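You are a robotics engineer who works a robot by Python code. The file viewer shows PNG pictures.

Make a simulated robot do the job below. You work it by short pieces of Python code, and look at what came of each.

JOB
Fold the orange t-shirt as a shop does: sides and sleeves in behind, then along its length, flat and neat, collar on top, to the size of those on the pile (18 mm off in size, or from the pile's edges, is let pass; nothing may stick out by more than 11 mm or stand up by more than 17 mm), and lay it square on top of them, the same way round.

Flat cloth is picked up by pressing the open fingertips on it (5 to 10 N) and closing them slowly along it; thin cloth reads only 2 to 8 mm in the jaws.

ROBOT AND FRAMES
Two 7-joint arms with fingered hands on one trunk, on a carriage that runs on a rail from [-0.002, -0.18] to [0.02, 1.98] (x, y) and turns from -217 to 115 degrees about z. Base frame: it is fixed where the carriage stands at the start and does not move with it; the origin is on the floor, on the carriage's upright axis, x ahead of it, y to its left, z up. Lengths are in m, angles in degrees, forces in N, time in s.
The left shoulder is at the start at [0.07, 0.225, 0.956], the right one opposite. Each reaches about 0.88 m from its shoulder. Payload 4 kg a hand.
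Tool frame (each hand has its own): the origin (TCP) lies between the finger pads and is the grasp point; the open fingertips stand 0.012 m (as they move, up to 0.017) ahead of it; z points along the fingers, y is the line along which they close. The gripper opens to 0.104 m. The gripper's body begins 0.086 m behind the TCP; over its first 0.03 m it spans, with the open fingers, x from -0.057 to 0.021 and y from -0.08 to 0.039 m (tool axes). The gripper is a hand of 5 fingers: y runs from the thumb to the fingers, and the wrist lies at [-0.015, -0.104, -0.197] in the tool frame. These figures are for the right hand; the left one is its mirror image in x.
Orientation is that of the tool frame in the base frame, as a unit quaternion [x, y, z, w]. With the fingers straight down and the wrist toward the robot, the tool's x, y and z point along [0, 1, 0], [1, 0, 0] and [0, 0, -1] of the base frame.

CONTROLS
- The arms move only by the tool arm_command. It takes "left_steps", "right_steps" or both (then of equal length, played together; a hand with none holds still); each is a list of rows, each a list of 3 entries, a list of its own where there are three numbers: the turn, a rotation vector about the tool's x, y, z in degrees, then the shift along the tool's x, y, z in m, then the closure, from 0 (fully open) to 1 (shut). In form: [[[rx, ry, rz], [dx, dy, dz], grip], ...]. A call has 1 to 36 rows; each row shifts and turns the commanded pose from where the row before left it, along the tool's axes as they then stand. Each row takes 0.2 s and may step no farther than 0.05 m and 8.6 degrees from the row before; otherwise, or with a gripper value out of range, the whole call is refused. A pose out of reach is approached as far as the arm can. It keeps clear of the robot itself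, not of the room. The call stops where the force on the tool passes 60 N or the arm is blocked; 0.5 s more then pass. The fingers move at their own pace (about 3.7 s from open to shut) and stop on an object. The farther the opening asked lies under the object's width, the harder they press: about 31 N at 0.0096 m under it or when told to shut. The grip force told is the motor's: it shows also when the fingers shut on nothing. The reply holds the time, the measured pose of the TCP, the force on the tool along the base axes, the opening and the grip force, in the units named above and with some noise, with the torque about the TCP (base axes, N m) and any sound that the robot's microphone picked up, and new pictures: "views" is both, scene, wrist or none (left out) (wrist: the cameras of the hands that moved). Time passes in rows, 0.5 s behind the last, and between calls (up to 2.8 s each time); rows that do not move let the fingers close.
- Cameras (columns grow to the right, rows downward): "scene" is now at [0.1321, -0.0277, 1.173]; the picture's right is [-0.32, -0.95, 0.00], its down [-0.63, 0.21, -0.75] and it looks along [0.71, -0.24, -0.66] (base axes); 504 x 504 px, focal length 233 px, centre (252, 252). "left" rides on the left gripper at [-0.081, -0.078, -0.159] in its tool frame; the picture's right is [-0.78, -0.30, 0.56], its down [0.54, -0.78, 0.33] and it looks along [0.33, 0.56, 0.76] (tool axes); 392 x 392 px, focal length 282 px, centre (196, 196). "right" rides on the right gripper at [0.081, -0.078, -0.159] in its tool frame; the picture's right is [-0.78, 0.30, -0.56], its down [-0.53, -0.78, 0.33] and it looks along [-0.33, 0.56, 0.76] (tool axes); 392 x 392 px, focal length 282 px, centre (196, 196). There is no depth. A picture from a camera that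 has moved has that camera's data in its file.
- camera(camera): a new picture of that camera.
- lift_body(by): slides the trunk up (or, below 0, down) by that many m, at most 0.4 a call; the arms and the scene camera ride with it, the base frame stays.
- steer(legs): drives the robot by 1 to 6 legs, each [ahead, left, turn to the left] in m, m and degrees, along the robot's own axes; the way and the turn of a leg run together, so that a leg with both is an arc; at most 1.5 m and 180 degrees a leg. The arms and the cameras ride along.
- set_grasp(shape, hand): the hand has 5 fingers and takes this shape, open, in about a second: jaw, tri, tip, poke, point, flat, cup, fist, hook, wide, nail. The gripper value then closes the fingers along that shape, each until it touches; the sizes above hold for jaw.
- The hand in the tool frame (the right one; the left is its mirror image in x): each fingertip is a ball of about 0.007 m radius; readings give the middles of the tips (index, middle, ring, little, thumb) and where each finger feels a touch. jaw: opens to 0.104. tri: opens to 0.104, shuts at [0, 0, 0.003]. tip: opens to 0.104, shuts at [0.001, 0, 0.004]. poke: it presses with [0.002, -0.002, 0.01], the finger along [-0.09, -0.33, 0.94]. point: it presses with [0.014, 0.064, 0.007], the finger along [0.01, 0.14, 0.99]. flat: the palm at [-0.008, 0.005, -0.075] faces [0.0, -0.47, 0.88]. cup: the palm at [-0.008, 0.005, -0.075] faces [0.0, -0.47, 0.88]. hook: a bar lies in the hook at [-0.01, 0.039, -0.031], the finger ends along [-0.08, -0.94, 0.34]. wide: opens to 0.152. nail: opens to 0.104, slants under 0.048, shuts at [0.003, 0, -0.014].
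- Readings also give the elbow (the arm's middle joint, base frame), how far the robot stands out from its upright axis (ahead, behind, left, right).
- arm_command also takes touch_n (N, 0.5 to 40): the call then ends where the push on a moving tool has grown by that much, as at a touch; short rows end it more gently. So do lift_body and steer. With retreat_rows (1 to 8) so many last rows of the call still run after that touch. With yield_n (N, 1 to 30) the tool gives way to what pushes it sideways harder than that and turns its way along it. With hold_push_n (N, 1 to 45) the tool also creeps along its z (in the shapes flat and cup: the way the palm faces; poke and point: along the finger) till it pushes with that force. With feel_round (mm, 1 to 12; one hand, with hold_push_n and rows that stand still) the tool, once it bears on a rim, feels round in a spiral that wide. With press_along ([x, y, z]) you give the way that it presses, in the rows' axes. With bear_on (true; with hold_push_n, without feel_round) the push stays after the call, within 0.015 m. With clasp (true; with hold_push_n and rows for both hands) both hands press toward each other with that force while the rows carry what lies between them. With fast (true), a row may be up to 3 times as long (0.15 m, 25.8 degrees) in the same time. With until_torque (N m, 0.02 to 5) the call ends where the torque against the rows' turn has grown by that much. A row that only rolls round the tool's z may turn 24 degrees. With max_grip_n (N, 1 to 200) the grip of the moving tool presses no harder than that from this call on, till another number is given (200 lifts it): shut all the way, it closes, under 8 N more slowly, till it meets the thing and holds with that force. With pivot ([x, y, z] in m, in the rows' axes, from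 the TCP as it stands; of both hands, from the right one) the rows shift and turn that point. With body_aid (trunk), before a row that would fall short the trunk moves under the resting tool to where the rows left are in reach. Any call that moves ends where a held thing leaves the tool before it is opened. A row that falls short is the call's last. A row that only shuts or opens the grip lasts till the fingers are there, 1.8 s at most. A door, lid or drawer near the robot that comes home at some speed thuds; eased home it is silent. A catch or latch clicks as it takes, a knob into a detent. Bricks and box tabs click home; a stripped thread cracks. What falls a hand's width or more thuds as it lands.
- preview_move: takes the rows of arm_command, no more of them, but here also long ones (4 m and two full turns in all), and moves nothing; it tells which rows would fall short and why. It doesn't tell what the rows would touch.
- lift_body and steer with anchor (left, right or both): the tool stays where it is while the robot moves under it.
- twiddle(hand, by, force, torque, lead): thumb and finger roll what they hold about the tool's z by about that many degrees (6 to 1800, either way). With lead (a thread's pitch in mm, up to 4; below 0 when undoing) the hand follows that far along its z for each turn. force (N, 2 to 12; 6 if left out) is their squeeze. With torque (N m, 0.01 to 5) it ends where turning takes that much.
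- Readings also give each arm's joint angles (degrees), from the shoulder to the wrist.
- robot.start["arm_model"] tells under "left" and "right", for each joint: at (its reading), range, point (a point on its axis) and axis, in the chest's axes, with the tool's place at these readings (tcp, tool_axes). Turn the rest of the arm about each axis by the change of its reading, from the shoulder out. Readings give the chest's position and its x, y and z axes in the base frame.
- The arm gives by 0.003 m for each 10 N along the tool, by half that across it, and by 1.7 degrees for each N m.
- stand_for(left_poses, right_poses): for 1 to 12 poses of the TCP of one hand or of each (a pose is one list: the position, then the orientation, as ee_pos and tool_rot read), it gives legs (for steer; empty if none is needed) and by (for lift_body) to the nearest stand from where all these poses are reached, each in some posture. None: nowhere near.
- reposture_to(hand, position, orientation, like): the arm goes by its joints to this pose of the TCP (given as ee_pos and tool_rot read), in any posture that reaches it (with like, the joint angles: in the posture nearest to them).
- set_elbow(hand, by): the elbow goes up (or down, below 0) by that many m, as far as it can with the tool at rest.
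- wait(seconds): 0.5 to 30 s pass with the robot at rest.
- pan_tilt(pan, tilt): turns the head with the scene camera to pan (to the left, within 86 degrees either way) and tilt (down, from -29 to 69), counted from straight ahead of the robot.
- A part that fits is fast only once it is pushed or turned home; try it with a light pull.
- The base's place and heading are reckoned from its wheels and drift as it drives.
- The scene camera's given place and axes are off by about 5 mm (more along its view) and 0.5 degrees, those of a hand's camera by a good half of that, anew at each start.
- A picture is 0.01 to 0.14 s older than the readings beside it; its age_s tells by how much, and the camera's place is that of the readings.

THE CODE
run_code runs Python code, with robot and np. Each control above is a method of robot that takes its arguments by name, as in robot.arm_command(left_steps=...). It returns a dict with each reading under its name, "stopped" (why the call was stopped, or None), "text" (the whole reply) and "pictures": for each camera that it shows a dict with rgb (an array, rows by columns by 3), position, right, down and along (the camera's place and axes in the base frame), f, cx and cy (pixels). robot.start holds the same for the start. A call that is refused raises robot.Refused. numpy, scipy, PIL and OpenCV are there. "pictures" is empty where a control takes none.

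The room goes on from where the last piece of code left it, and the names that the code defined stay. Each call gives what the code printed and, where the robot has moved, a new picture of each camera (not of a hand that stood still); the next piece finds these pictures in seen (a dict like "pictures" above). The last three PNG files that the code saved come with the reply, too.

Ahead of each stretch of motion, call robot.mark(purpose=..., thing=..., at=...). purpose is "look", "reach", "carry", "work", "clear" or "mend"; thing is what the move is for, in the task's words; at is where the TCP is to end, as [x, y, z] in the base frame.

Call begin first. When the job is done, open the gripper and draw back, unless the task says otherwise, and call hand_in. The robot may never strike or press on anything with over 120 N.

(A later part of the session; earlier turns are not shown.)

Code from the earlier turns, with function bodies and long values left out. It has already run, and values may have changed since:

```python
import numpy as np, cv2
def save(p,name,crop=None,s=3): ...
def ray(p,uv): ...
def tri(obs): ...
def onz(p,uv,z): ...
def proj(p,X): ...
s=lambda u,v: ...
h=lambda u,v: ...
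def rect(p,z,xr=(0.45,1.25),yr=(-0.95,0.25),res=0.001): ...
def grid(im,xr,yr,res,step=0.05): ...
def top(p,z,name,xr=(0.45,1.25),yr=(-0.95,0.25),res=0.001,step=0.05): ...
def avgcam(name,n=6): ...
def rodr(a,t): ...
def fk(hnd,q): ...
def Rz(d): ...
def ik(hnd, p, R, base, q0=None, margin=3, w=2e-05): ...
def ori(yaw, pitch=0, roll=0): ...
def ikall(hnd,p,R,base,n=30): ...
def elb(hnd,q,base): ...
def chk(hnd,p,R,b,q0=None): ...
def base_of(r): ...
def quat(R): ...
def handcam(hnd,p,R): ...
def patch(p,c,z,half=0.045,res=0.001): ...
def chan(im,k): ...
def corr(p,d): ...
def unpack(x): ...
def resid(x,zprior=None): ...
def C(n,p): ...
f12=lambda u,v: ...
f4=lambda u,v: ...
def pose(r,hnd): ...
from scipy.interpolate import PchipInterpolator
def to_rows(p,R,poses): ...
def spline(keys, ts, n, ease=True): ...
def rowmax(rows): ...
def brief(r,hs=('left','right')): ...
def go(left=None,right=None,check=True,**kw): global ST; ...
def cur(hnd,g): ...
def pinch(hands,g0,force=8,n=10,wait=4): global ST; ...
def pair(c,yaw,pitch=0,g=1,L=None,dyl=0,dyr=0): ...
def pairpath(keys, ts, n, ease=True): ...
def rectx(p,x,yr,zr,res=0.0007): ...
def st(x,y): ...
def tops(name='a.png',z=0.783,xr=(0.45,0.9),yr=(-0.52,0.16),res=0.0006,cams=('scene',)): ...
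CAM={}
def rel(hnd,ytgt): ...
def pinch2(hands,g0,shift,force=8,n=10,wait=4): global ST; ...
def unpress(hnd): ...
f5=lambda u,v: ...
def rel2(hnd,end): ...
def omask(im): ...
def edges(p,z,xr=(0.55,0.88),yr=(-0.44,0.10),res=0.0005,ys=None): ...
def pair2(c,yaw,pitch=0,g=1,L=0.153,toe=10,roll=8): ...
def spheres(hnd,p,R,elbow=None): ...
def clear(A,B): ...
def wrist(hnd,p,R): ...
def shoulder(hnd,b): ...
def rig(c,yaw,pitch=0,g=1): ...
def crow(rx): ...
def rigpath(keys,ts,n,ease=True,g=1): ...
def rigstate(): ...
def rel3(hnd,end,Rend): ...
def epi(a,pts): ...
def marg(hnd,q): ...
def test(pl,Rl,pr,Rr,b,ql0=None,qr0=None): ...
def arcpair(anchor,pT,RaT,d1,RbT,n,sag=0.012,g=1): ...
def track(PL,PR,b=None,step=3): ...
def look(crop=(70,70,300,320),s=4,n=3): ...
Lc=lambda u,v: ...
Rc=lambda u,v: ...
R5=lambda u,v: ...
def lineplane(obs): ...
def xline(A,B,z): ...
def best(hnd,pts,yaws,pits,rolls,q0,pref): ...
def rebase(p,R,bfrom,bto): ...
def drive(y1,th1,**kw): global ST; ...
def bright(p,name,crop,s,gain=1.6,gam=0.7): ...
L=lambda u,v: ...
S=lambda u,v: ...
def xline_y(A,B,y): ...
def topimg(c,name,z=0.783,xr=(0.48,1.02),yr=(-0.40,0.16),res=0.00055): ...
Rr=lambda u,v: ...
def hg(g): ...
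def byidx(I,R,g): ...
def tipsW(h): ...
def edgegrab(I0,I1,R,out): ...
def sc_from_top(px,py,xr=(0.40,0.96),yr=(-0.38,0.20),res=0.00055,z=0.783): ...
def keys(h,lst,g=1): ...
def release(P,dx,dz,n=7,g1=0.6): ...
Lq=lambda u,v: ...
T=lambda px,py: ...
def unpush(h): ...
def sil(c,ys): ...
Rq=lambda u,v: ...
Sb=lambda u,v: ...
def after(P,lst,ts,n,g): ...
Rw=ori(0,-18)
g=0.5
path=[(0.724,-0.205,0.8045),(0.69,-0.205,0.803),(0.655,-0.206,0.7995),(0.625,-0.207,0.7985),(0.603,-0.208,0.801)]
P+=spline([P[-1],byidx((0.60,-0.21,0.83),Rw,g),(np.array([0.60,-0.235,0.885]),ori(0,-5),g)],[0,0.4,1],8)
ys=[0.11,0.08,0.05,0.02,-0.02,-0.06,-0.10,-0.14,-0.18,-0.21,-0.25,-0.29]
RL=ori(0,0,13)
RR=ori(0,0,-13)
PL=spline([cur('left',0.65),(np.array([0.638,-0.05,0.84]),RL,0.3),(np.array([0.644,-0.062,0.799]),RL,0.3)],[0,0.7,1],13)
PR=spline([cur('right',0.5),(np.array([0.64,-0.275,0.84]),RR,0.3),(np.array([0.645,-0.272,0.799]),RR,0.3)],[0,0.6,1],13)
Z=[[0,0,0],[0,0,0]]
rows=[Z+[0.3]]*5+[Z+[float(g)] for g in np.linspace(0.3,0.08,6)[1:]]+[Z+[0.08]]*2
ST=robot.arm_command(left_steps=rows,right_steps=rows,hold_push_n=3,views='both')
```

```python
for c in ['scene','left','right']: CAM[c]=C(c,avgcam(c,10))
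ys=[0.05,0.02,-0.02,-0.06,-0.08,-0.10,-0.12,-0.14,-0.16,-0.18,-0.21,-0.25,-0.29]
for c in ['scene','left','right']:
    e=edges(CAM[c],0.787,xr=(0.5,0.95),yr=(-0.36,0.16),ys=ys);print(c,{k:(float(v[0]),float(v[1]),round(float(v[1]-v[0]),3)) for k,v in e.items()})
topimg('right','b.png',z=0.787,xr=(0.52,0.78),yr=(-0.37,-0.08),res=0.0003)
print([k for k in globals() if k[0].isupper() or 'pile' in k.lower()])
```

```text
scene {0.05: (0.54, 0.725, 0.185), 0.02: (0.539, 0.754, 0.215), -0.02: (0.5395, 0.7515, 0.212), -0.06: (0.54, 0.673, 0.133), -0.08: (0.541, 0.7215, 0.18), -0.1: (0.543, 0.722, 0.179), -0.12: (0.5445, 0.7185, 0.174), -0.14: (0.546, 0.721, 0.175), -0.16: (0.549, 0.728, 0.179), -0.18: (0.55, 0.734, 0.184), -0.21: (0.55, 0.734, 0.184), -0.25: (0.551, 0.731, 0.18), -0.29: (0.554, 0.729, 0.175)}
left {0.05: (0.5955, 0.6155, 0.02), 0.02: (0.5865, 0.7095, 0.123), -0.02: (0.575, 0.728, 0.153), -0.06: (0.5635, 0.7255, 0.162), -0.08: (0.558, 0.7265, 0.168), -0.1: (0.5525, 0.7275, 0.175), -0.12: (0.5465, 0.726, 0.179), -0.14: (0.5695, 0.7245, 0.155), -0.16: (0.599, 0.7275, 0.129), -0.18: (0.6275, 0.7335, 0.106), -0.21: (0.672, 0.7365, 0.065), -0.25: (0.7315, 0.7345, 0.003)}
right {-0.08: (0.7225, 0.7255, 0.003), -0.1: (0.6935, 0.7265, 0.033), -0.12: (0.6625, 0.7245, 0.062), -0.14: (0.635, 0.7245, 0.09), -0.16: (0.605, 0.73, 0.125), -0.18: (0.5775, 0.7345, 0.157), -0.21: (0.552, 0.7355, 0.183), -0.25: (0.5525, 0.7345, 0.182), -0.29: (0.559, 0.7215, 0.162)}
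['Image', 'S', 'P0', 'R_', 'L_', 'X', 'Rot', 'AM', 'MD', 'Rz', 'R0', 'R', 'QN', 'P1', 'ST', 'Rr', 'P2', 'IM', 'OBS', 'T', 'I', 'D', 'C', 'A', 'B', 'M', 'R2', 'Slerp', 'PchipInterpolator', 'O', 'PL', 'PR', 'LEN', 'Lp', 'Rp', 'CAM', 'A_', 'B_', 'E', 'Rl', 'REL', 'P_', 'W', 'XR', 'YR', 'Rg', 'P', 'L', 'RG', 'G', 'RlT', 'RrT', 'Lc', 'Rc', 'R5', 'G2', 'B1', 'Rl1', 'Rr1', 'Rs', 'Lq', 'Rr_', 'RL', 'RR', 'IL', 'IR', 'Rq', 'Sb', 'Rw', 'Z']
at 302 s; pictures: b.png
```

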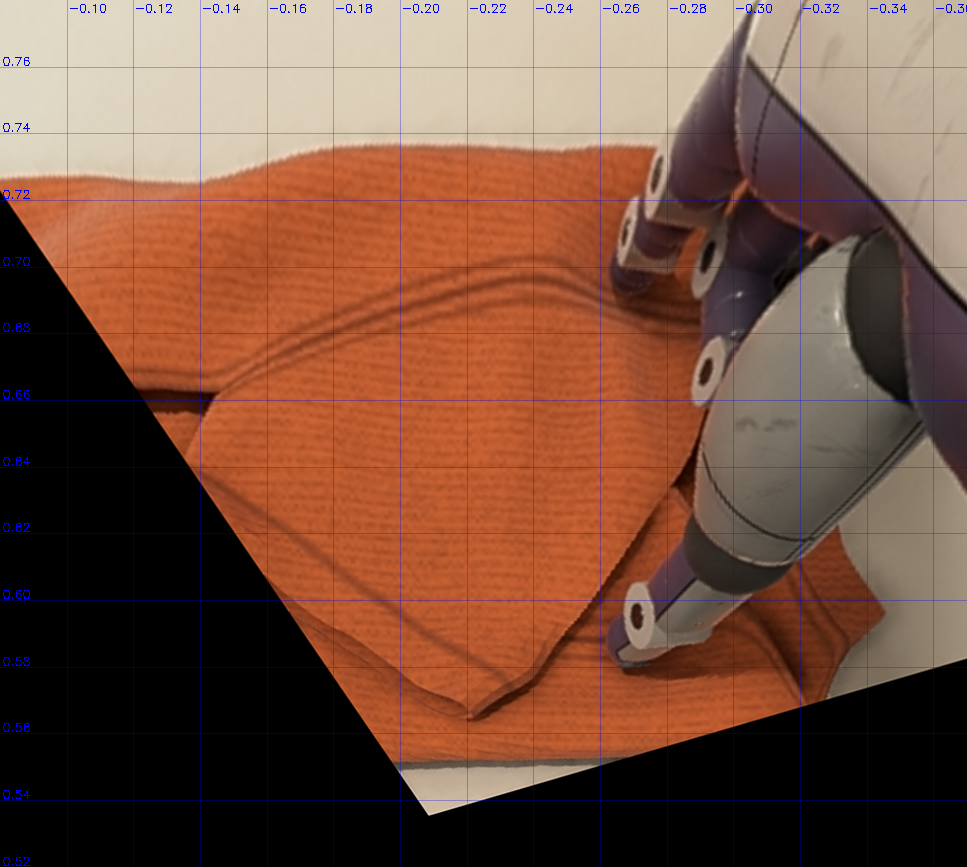

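```python
unpush('left');unpush('right')
def idx_pose(h,I,R,g): 
    t=np.array(ST[h+'_fingertips'][0]);return (np.array(I)-R@t,R,g)
def idxW(h):
    p,R=pose(ST,h);return p+R@np.array(ST[h+'_fingertips'][0])
IL0,IR0=idxW('left'),idxW('right');M0=(IL0+IR0)/2;h0=IL0-M0
yc=-0.06;M1=np.array([0.6475,yc-0.059,M0[2]]);n=28
u=np.linspace(0,1,n+1)[1:];u=0.5*u+0.5*(3*u**2-2*u**3)
Mx=PchipInterpolator([0,0.45,1],[M0[0],0.712,M1[0]])(u)
PL=[idx_pose('left',IL0,ori(0,-14*w,13),0.08) for w in (0.3,0.7,1)];PR=[idx_pose('right',IR0,ori(0,-14*w,-13),0.08) for w in (0.3,0.7,1)]
for w,mx in zip(u,Mx):
    M=np.array([mx,M0[1]+(M1[1]-M0[1])*w,M0[2]]);h=Rz(-91.7*w)@h0
    PL.append(idx_pose('left',M+h,ori(-45*w,-14,13+2*w),0.08));PR.append(idx_pose('right',M-h,ori(5*w,-14,-13-5*w),0.08))
track(PL,PR,step=4)
print(robot.preview_move(left_steps=to_rows(*pose(ST,'left'),PL),right_steps=to_rows(*pose(ST,'right'),PR))['text'][:300])
```

```text
3 [ 86.  10. -87.  67.  74. -68.  57.] 0.0 [ 63.  48. -52.  89.  65. -81.  44.] 0.0 0.06 0.802
7 [ 86.   7. -85.  56.  78. -67.  44.] 0.0 [ 62.  49. -52.  92.  66. -81.  46.] 0.0 0.073 0.802
11 [ 85.   1. -81.  40.  83. -66.  25.] 0.0 [ 61.  50. -52.  97.  66. -81.  49.] 0.0 0.091 0.802
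15 [ 88. -14. -75.   7.  89. -67.  -3.] 0.0049 [ 60.  50. -52. 102.  65. -82.  54.] 0.0 0.112 0.802
19 [ 87. -14. -73.   7.  90. -65. -11.] 0.0216 [ 59.  49. -53. 108.  64. -83.  59.] 0.0 0.129 0.802
23 [ 87. -14. -71.   7.  90. -67. -17.] 0.0266 [ 58.  47. -54. 114.  62. -85.  66.] 0.0 0.114 0.802
27 [ 87. -15. -71.   7.  91. -69. -23.] 0.0243 [ 58.  45. -55. 119.  60. -87.  71.] 0.0 0.087 0.802
30 [ 87. -16. -70.   7.  92. -71. -25.] 0.0211 [ 58.  43. -55. 121.  59. -88.  74.] 0.0 0.073 0.802
left hand would fall short: row 16, 17, 18, 19, 23 (row 16: the arm is stretched; short by 0.007 m and 2.0 degrees; no clear posture reaches the last pose from here; it does with the tool turned by [1.0, -30.0, 0.0] degrees about the base axes; with body_aid the robot looks for a place from which th
at 302 s; pictures: scene
```

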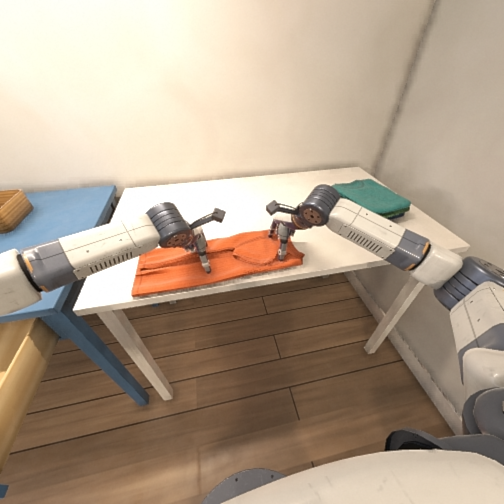

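```python
yc=-0.025;M1=np.array([0.6475,yc-0.059,M0[2]])
Mx=PchipInterpolator([0,0.45,1],[M0[0],0.70,M1[0]])(u)
PL=[idx_pose('left',IL0,ori(0,-12*w,13),0.08) for w in (0.3,0.7,1)];PR=[idx_pose('right',IR0,ori(0,-14*w,-13),0.08) for w in (0.3,0.7,1)]
for w,mx in zip(u,Mx):
    M=np.array([mx,M0[1]+(M1[1]-M0[1])*w,M0[2]]);h=Rz(-91.7*w)@h0
    PL.append(idx_pose('left',M+h,ori(-35*w,-12,13-18*min(1,1.5*w)),0.08));PR.append(idx_pose('right',M-h,ori(8*w,-14,-13-9*w),0.08))
track(PL,PR,step=4)
print(robot.preview_move(left_steps=to_rows(*pose(ST,'left'),PL),right_steps=to_rows(*pose(ST,'right'),PR))['text'][:300])
```

```text
3 [ 87.  11. -88.  69.  72. -67.  60.] 0.0 [ 63.  48. -52.  90.  65. -81.  44.] 0.0 0.058 0.799
7 [ 87.   9. -88.  62.  74. -67.  49.] 0.0 [ 62.  50. -52.  94.  66. -81.  47.] 0.0 0.06 0.799
11 [ 88.   4. -87.  51.  77. -67.  35.] 0.0 [ 60.  50. -52. 100.  66. -81.  51.] 0.0 0.066 0.799
15 [ 88.  -3. -87.  37.  78. -67.  19.] 0.0 [ 59.  50. -52. 105.  66. -81.  55.] 0.0 0.075 0.799
19 [ 88.  -9. -86.  25.  79. -66.   6.] 0.0 [ 58.  48. -52. 110.  64. -82.  61.] 0.0 0.083 0.8
23 [ 88.  -9. -86.  27.  80. -65.   1.] 0.0 [ 58.  45. -54. 115.  62. -83.  67.] 0.0 0.074 0.8
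27 [ 88.  -6. -86.  34.  80. -66.   0.] 0.0 [ 57.  41. -55. 118.  60. -84.  72.] 0.0 0.067 0.8
30 [ 88.  -4. -86.  39.  80. -66.   0.] 0.0 [ 57.  39. -56. 119.  58. -85.  74.] 0.0 0.065 0.8
every row is in reach
left fingertips at the last pose, as now bent (base frame): [[0.75, -0.088, 0.789], [0.715, -0.057, 0.852], [0.723, -0.044, 0.862], [0.729, -0.035, 0.869], [0.661, -0.025, 0.813]]
right fingertips at the last pose, as now bent (base frame): [[0.545, -0.08, 0.791], [0.504, -0.11
at 302 s; pictures: scene
```

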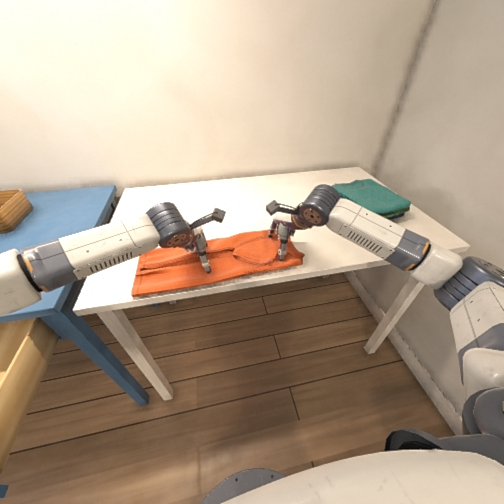

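```python
robot.mark(purpose='work',thing='orange t-shirt',at=PR[-1][0].tolist())
go(left=PL,right=PR,hold_push_n=4);brief(ST);print(tipsW('left'),tipsW('right'));look(crop=(120,170,330,330),s=5,n=4)
```

```text
t 308.4 stopped: None base [0.0014, -0.0734, 6.0] 1.0287
left [ 0.7077 -0.0586  0.8034] yaw -34.8 z [-0.115  0.182 -0.977] F [0.4, 0.8, 3.3] T [-0.08, -0.15, 0.05] w 0.0963 gf 0.1 q [87.1, -4.5, -84.8, 37.7, 79.1, -65.7, 0.0]
    tips [[-0.0011, 0.058, 0.0036], [0.0084, -0.0041, -0.0478], [0.0248, -0.0076, -0.0567], [0.0355, -0.008, -0.0618], [0.0003, -0.055, 0.0032]]
right [ 0.4949 -0.0888  0.8081] yaw 7.6 z [-0.27   0.343 -0.9  ] F [0.1, -0.5, 0.3] T [0.02, 0.0, 0.02] w 0.0897 gf 0.0 q [56.8, 39.0, -54.5, 118.4, 58.0, -85.8, 73.7]
    tips [[0.0003, 0.0477, 0.0054], [-0.0091, -0.004, -0.0476], [-0.0247, -0.0063, -0.0549], [-0.0357, -0.0075, -0.062], [0.0002, -0.0557, 0.0022]]
(array([ 0.7533, -0.0913,  0.7883]), array([ 0.6632, -0.027 ,  0.8112])) (array([ 0.5393, -0.0805,  0.7919]), array([ 0.4407, -0.095 ,  0.8195]))
at 309 s; pictures: scene, right, left, a.png, b.png, c.png
```

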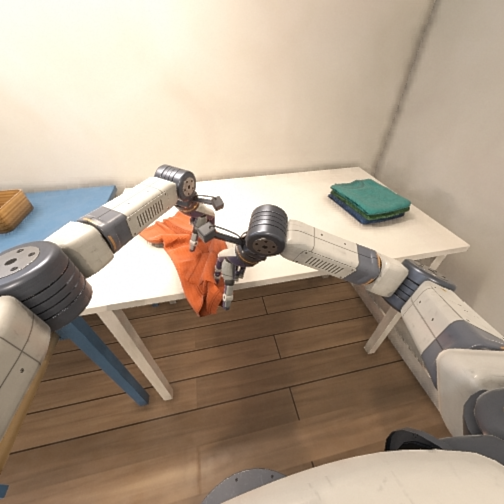

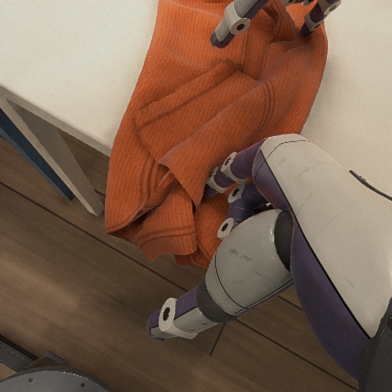

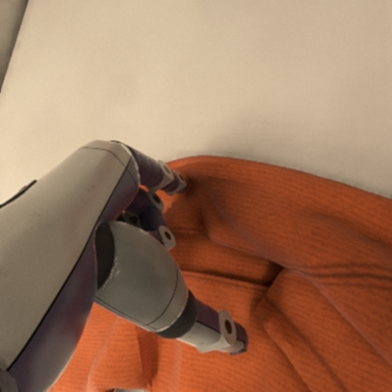

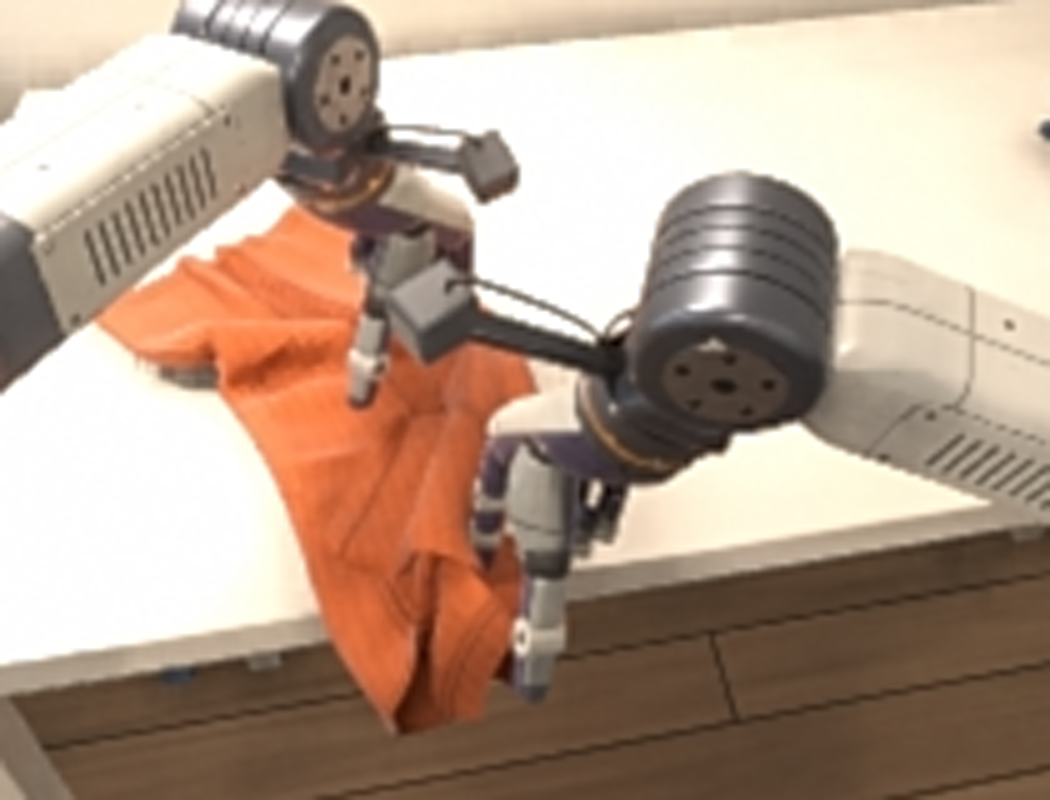

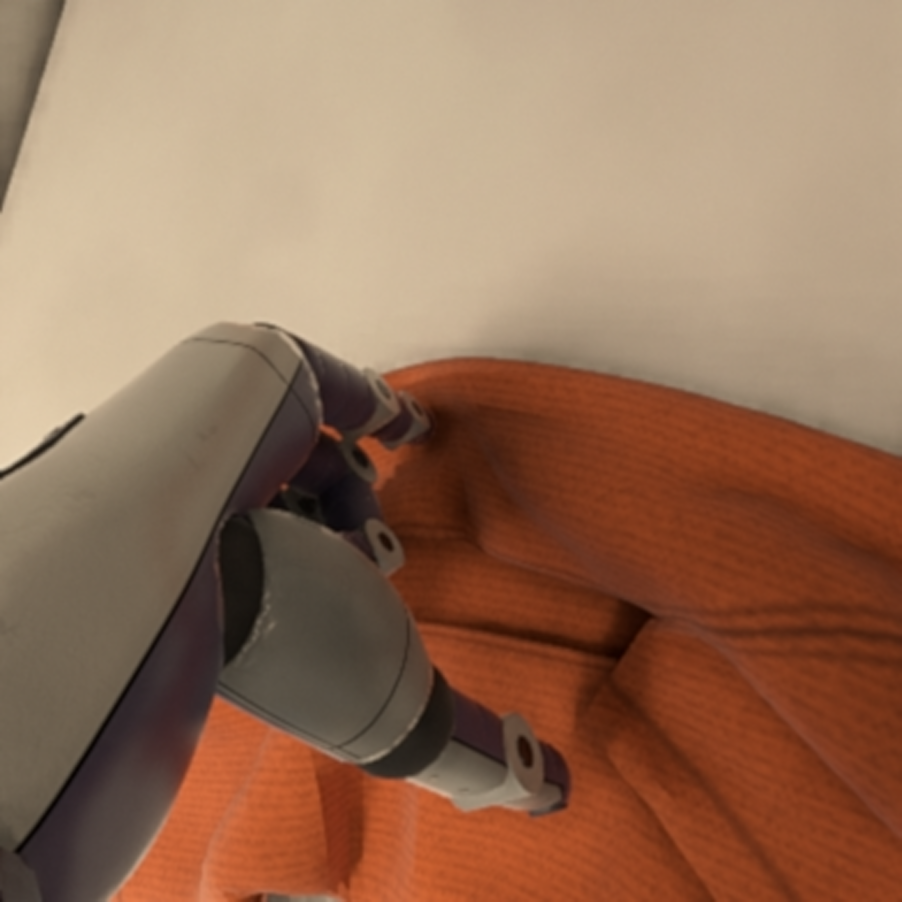

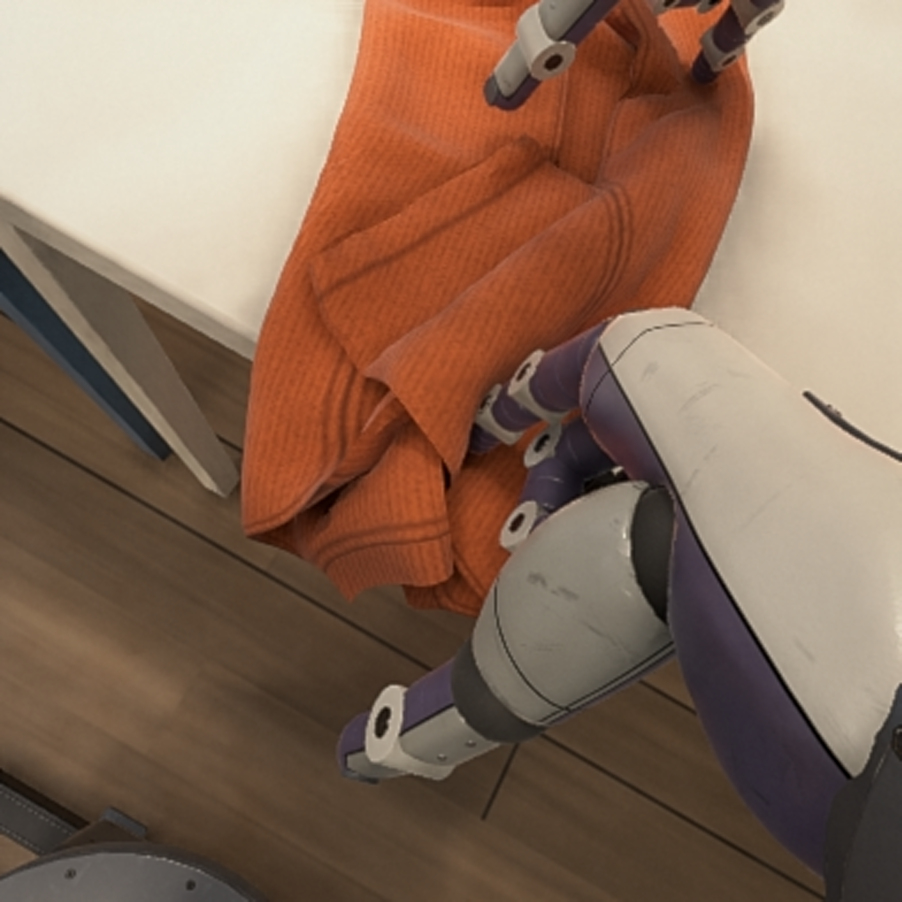

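```python
for c in ['scene','left','right']: CAM[c]=C(c,avgcam(c,8))
topimg('scene','a.png',z=0.788,xr=(0.44,0.96),yr=(-0.24,0.28),res=0.0005)
topimg('right','b.png',z=0.79,xr=(0.44,0.84),yr=(-0.2,0.2),res=0.0004)
bright(CAM['right'],'c.png',(90,0,340,280),3.8,1.15,1)
```

```text
at 311 s; pictures: a.png, b.png, c.png
```

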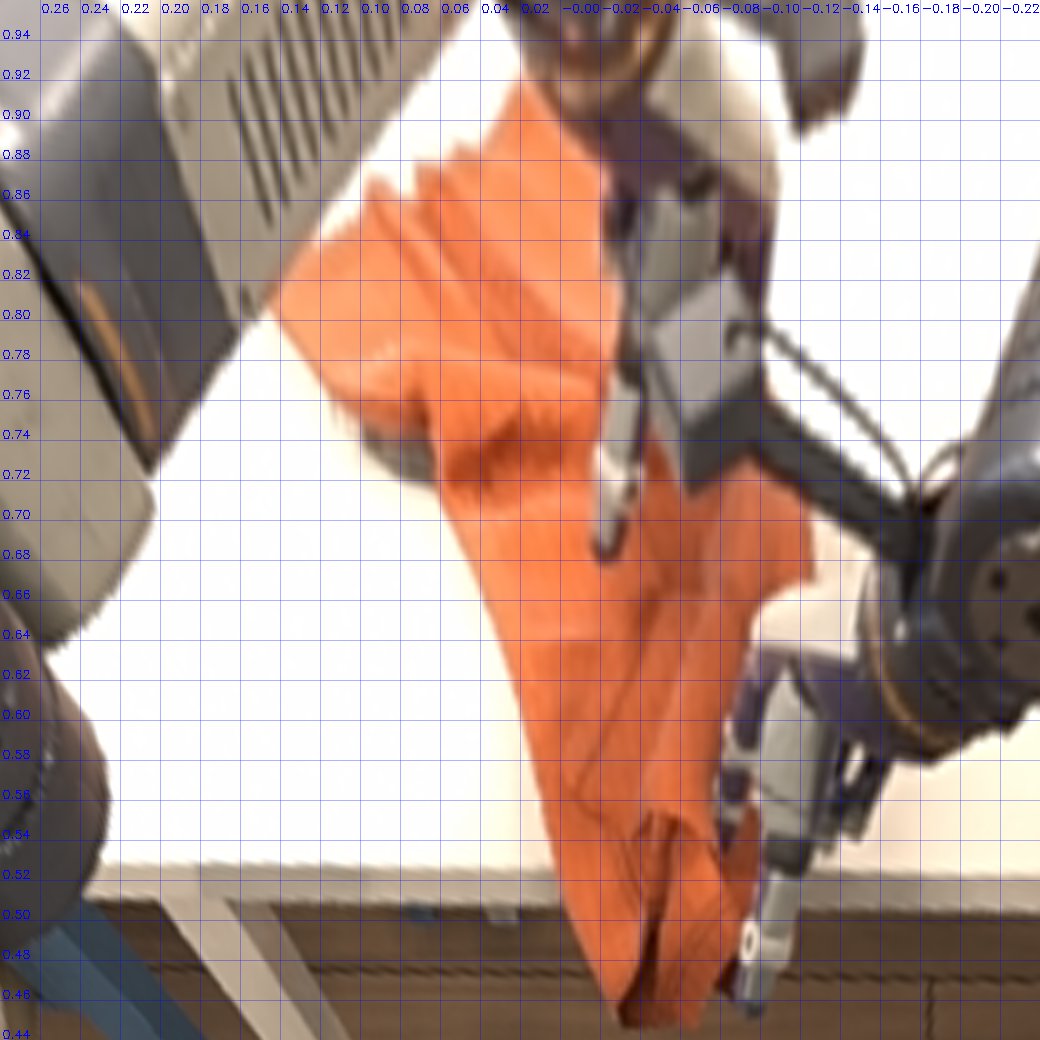

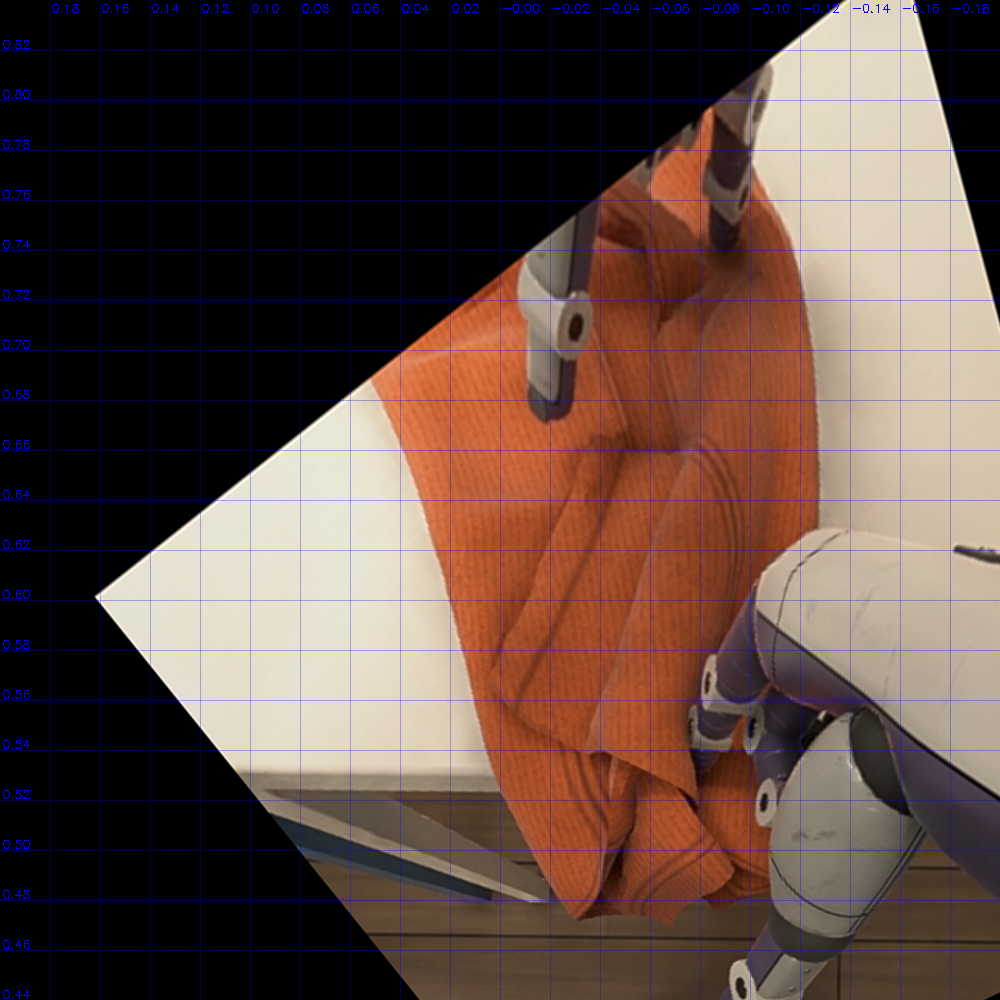

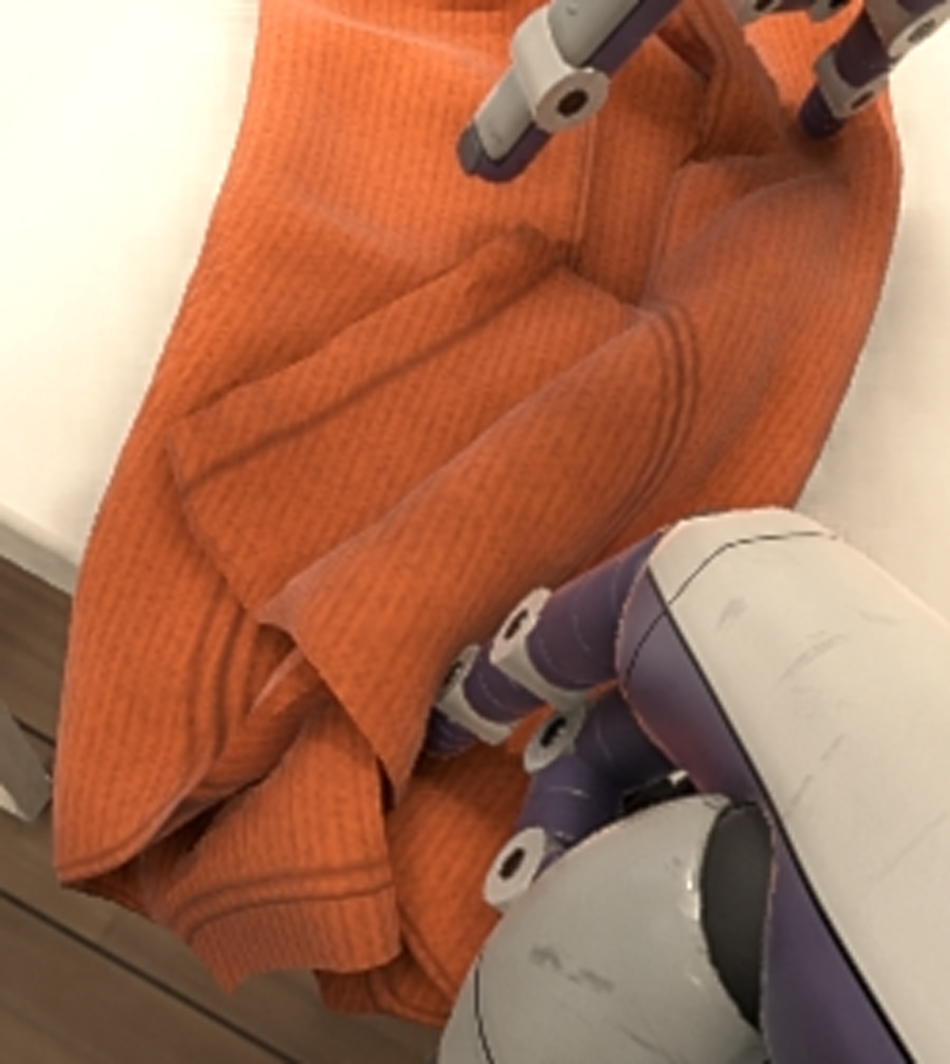

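```python
IR0=idxW('right');Rr0=pose(ST,'right')[1]
pts=PchipInterpolator([0,0.4,1],[IR0+[0,0,-0.001],[0.544,-0.112,0.790],[0.553,-0.168,0.790]])
uu=np.linspace(0,1,13)[1:];uu=0.5*uu+0.5*(3*uu**2-2*uu**3)
PR=[idx_pose('right',pts(0),Rr0,0.08)]*2+[idx_pose('right',pts(w),ori(8-6*w,-14,-22+8*w),0.08) for w in uu]
robot.mark(purpose='mend',thing='orange t-shirt, collar end',at=PR[-1][0].tolist())
go(right=PR,hold_push_n=3.5);brief(ST);print(tipsW('left'),tipsW('right'));look(crop=(120,170,330,330),s=5,n=4)
```

```text
t 314.4 stopped: None base [0.0015, -0.0734, 6.0] 1.0287
left [ 0.7064 -0.0585  0.8034] yaw -34.9 z [-0.115  0.184 -0.976] F [0.5, 0.3, 2.7] T [-0.1, -0.14, 0.02] w 0.096 gf 0.0 q [87.1, -4.4, -84.8, 37.9, 79.1, -65.7, 0.0]
    tips [[0.0001, 0.0577, 0.0029], [0.0084, -0.0041, -0.0478], [0.0248, -0.0076, -0.0567], [0.0355, -0.008, -0.0618], [0.0003, -0.055, 0.0032]]
right [ 0.5066 -0.1677  0.8049] yaw 2.8 z [-0.23   0.239 -0.944] F [-0.2, 2.2, 8.8] T [0.09, -0.39, 0.14] w 0.0891 gf 0.1 q [56.4, 48.2, -52.9, 120.3, 58.8, -88.3, 69.3]
    tips [[0.0003, 0.0465, 0.0049], [-0.0091, -0.004, -0.0476], [-0.0247, -0.0063, -0.0549], [-0.0357, -0.0075, -0.062], [0.0002, -0.0557, 0.0022]]
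(array([ 0.7525, -0.0902,  0.789 ]), array([ 0.662 , -0.0269,  0.8113])) (array([ 0.5507, -0.164 ,  0.7899]), array([ 0.4519, -0.1696,  0.8154]))
at 315 s; pictures: scene, right, a.png, b.png, c.png
```

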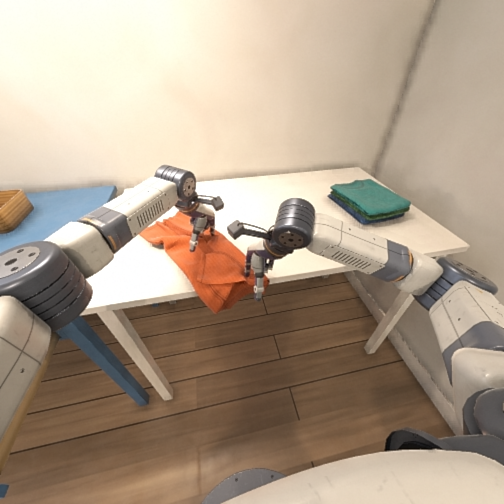

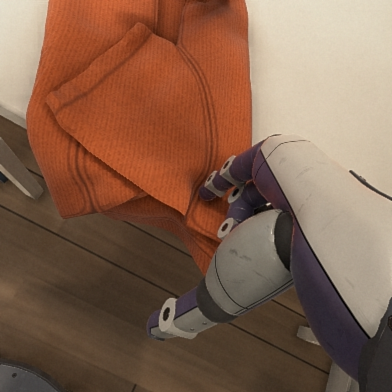

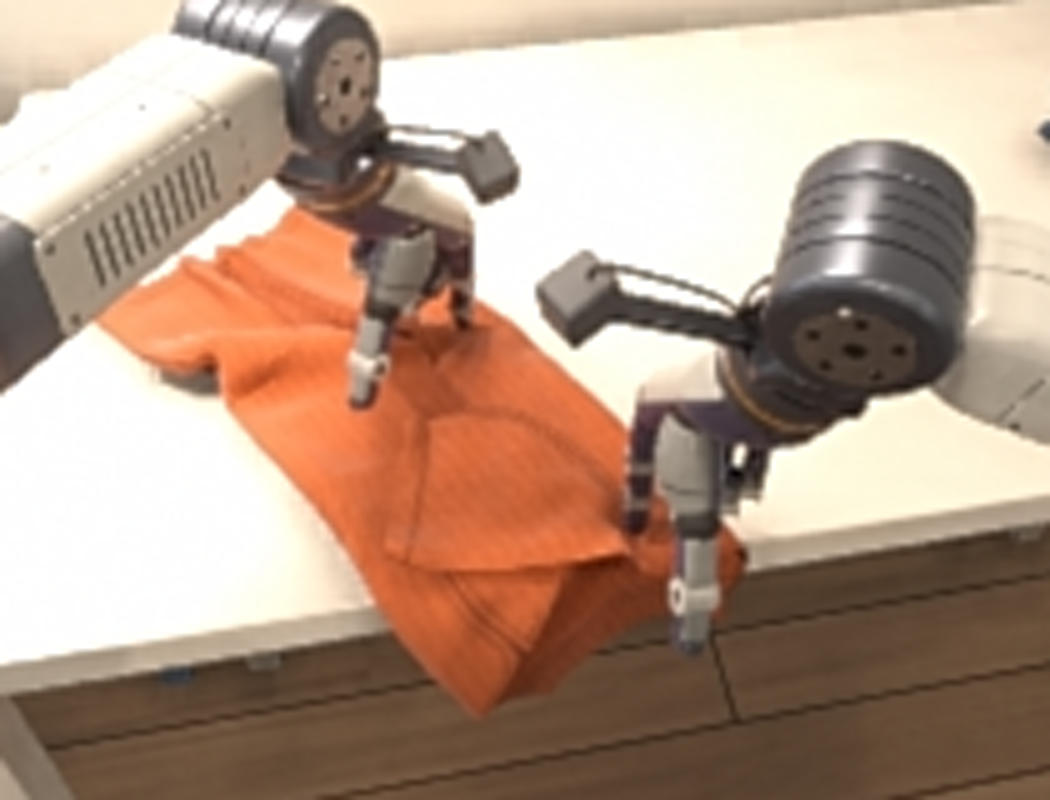

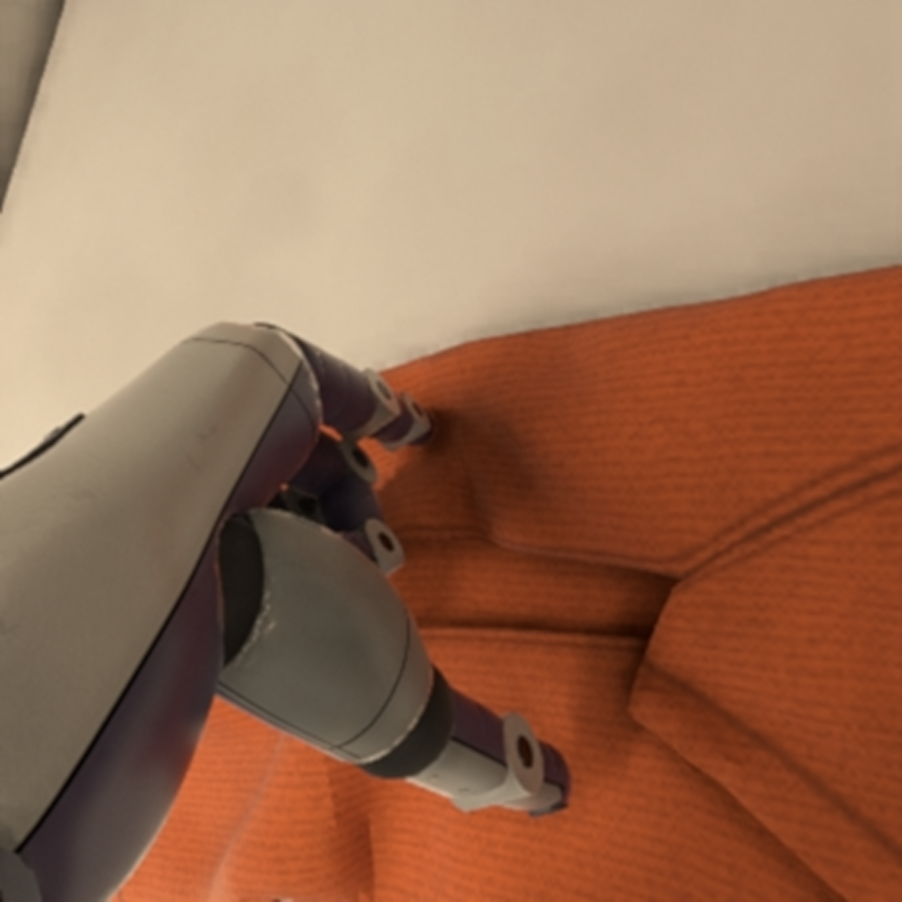

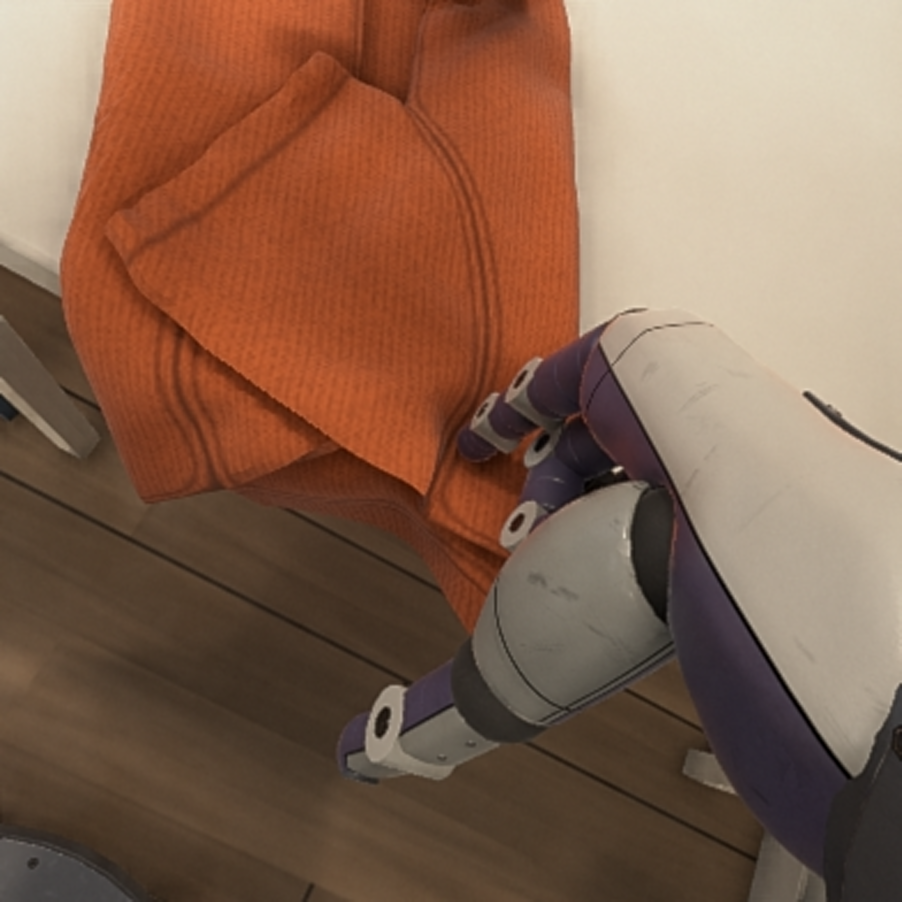

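```python
look(crop=(40,40,400,400),s=3,n=4)
brief(ST)
```

```text
t 314.4 stopped: None base [0.0015, -0.0734, 6.0] 1.0287
left [ 0.7064 -0.0585  0.8034] yaw -34.9 z [-0.115  0.184 -0.976] F [0.5, 0.3, 2.7] T [-0.1, -0.14, 0.02] w 0.096 gf 0.0 q [87.1, -4.4, -84.8, 37.9, 79.1, -65.7, 0.0]
    tips [[0.0001, 0.0577, 0.0029], [0.0084, -0.0041, -0.0478], [0.0248, -0.0076, -0.0567], [0.0355, -0.008, -0.0618], [0.0003, -0.055, 0.0032]]
right [ 0.5066 -0.1677  0.8049] yaw 2.8 z [-0.23   0.239 -0.944] F [-0.2, 2.2, 8.8] T [0.09, -0.39, 0.14] w 0.0891 gf 0.1 q [56.4, 48.2, -52.9, 120.3, 58.8, -88.3, 69.3]
    tips [[0.0003, 0.0465, 0.0049], [-0.0091, -0.004, -0.0476], [-0.0247, -0.0063, -0.0549], [-0.0357, -0.0075, -0.062], [0.0002, -0.0557, 0.0022]]
at 315 s; pictures: a.png, b.png, c.png
```

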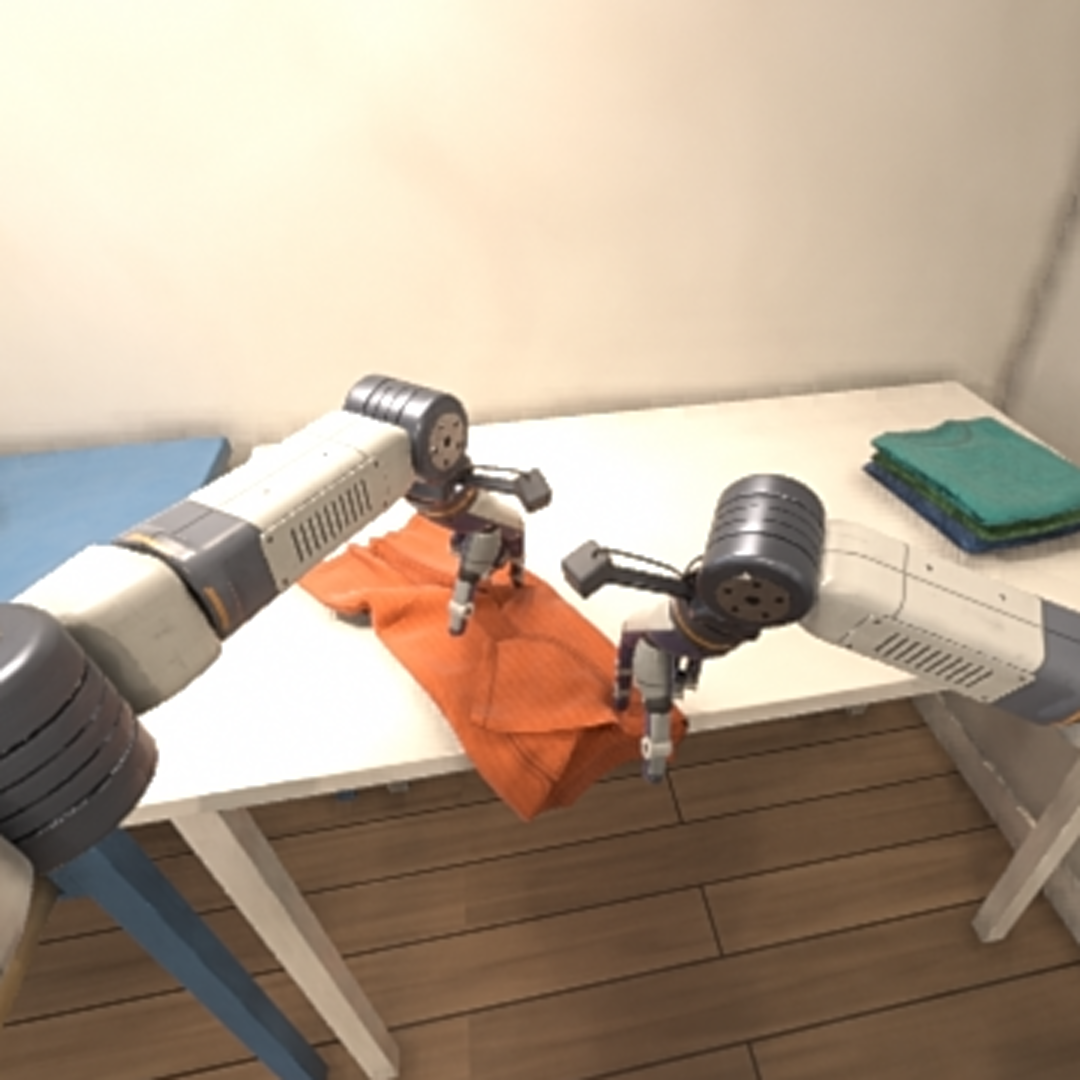

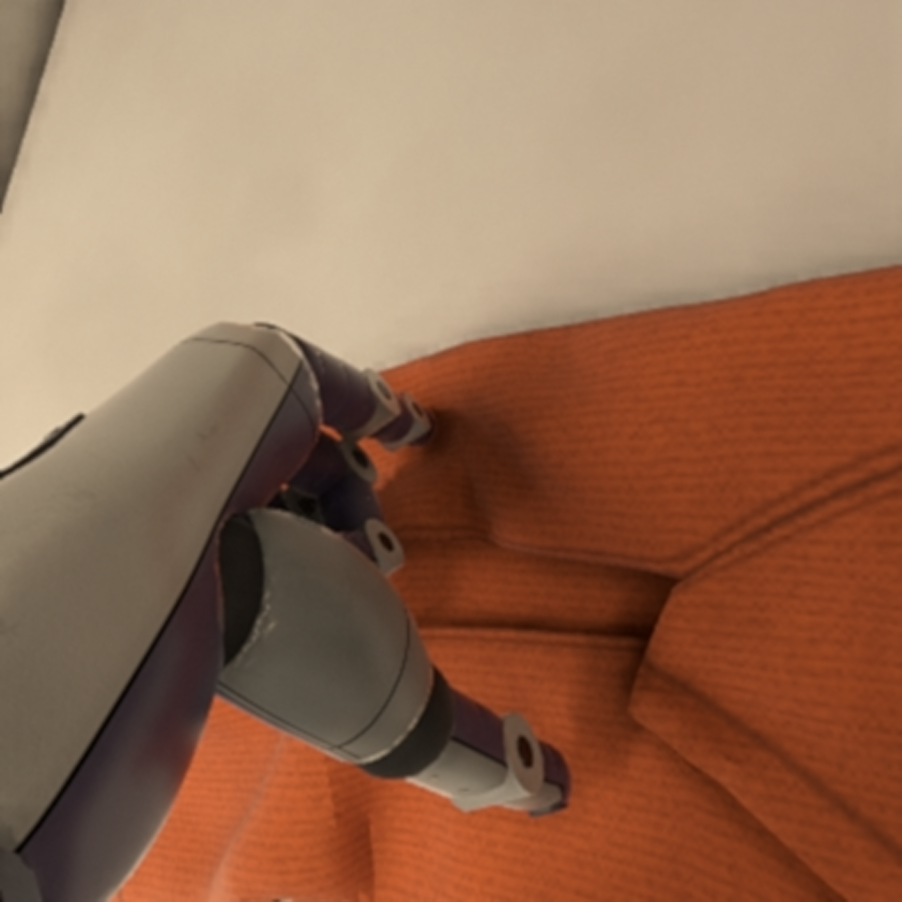

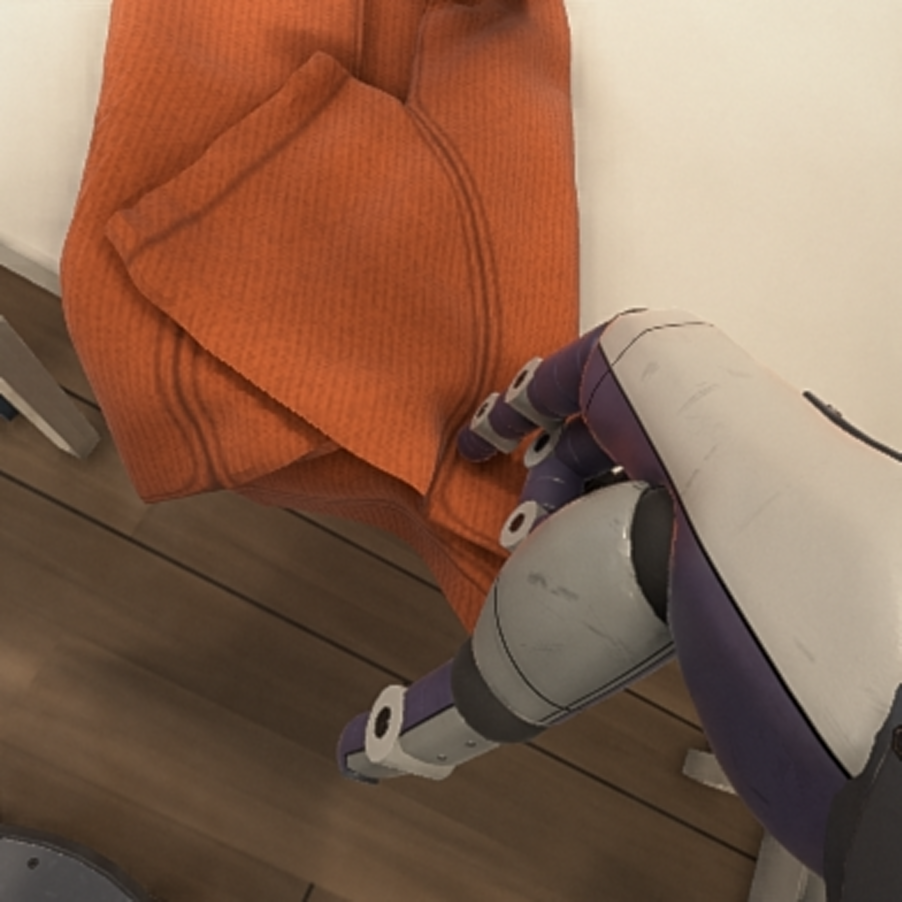

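```python
topimg('scene','a.png',z=0.785,xr=(0.40,1.02),yr=(-0.36,0.26),res=0.0006)
topimg('left','b.png',z=0.785,xr=(0.40,1.02),yr=(-0.36,0.26),res=0.0006)
topimg('right','c.png',z=0.785,xr=(0.40,1.02),yr=(-0.36,0.26),res=0.0006)
```

```text
at 315 s; pictures: a.png, b.png, c.png
```

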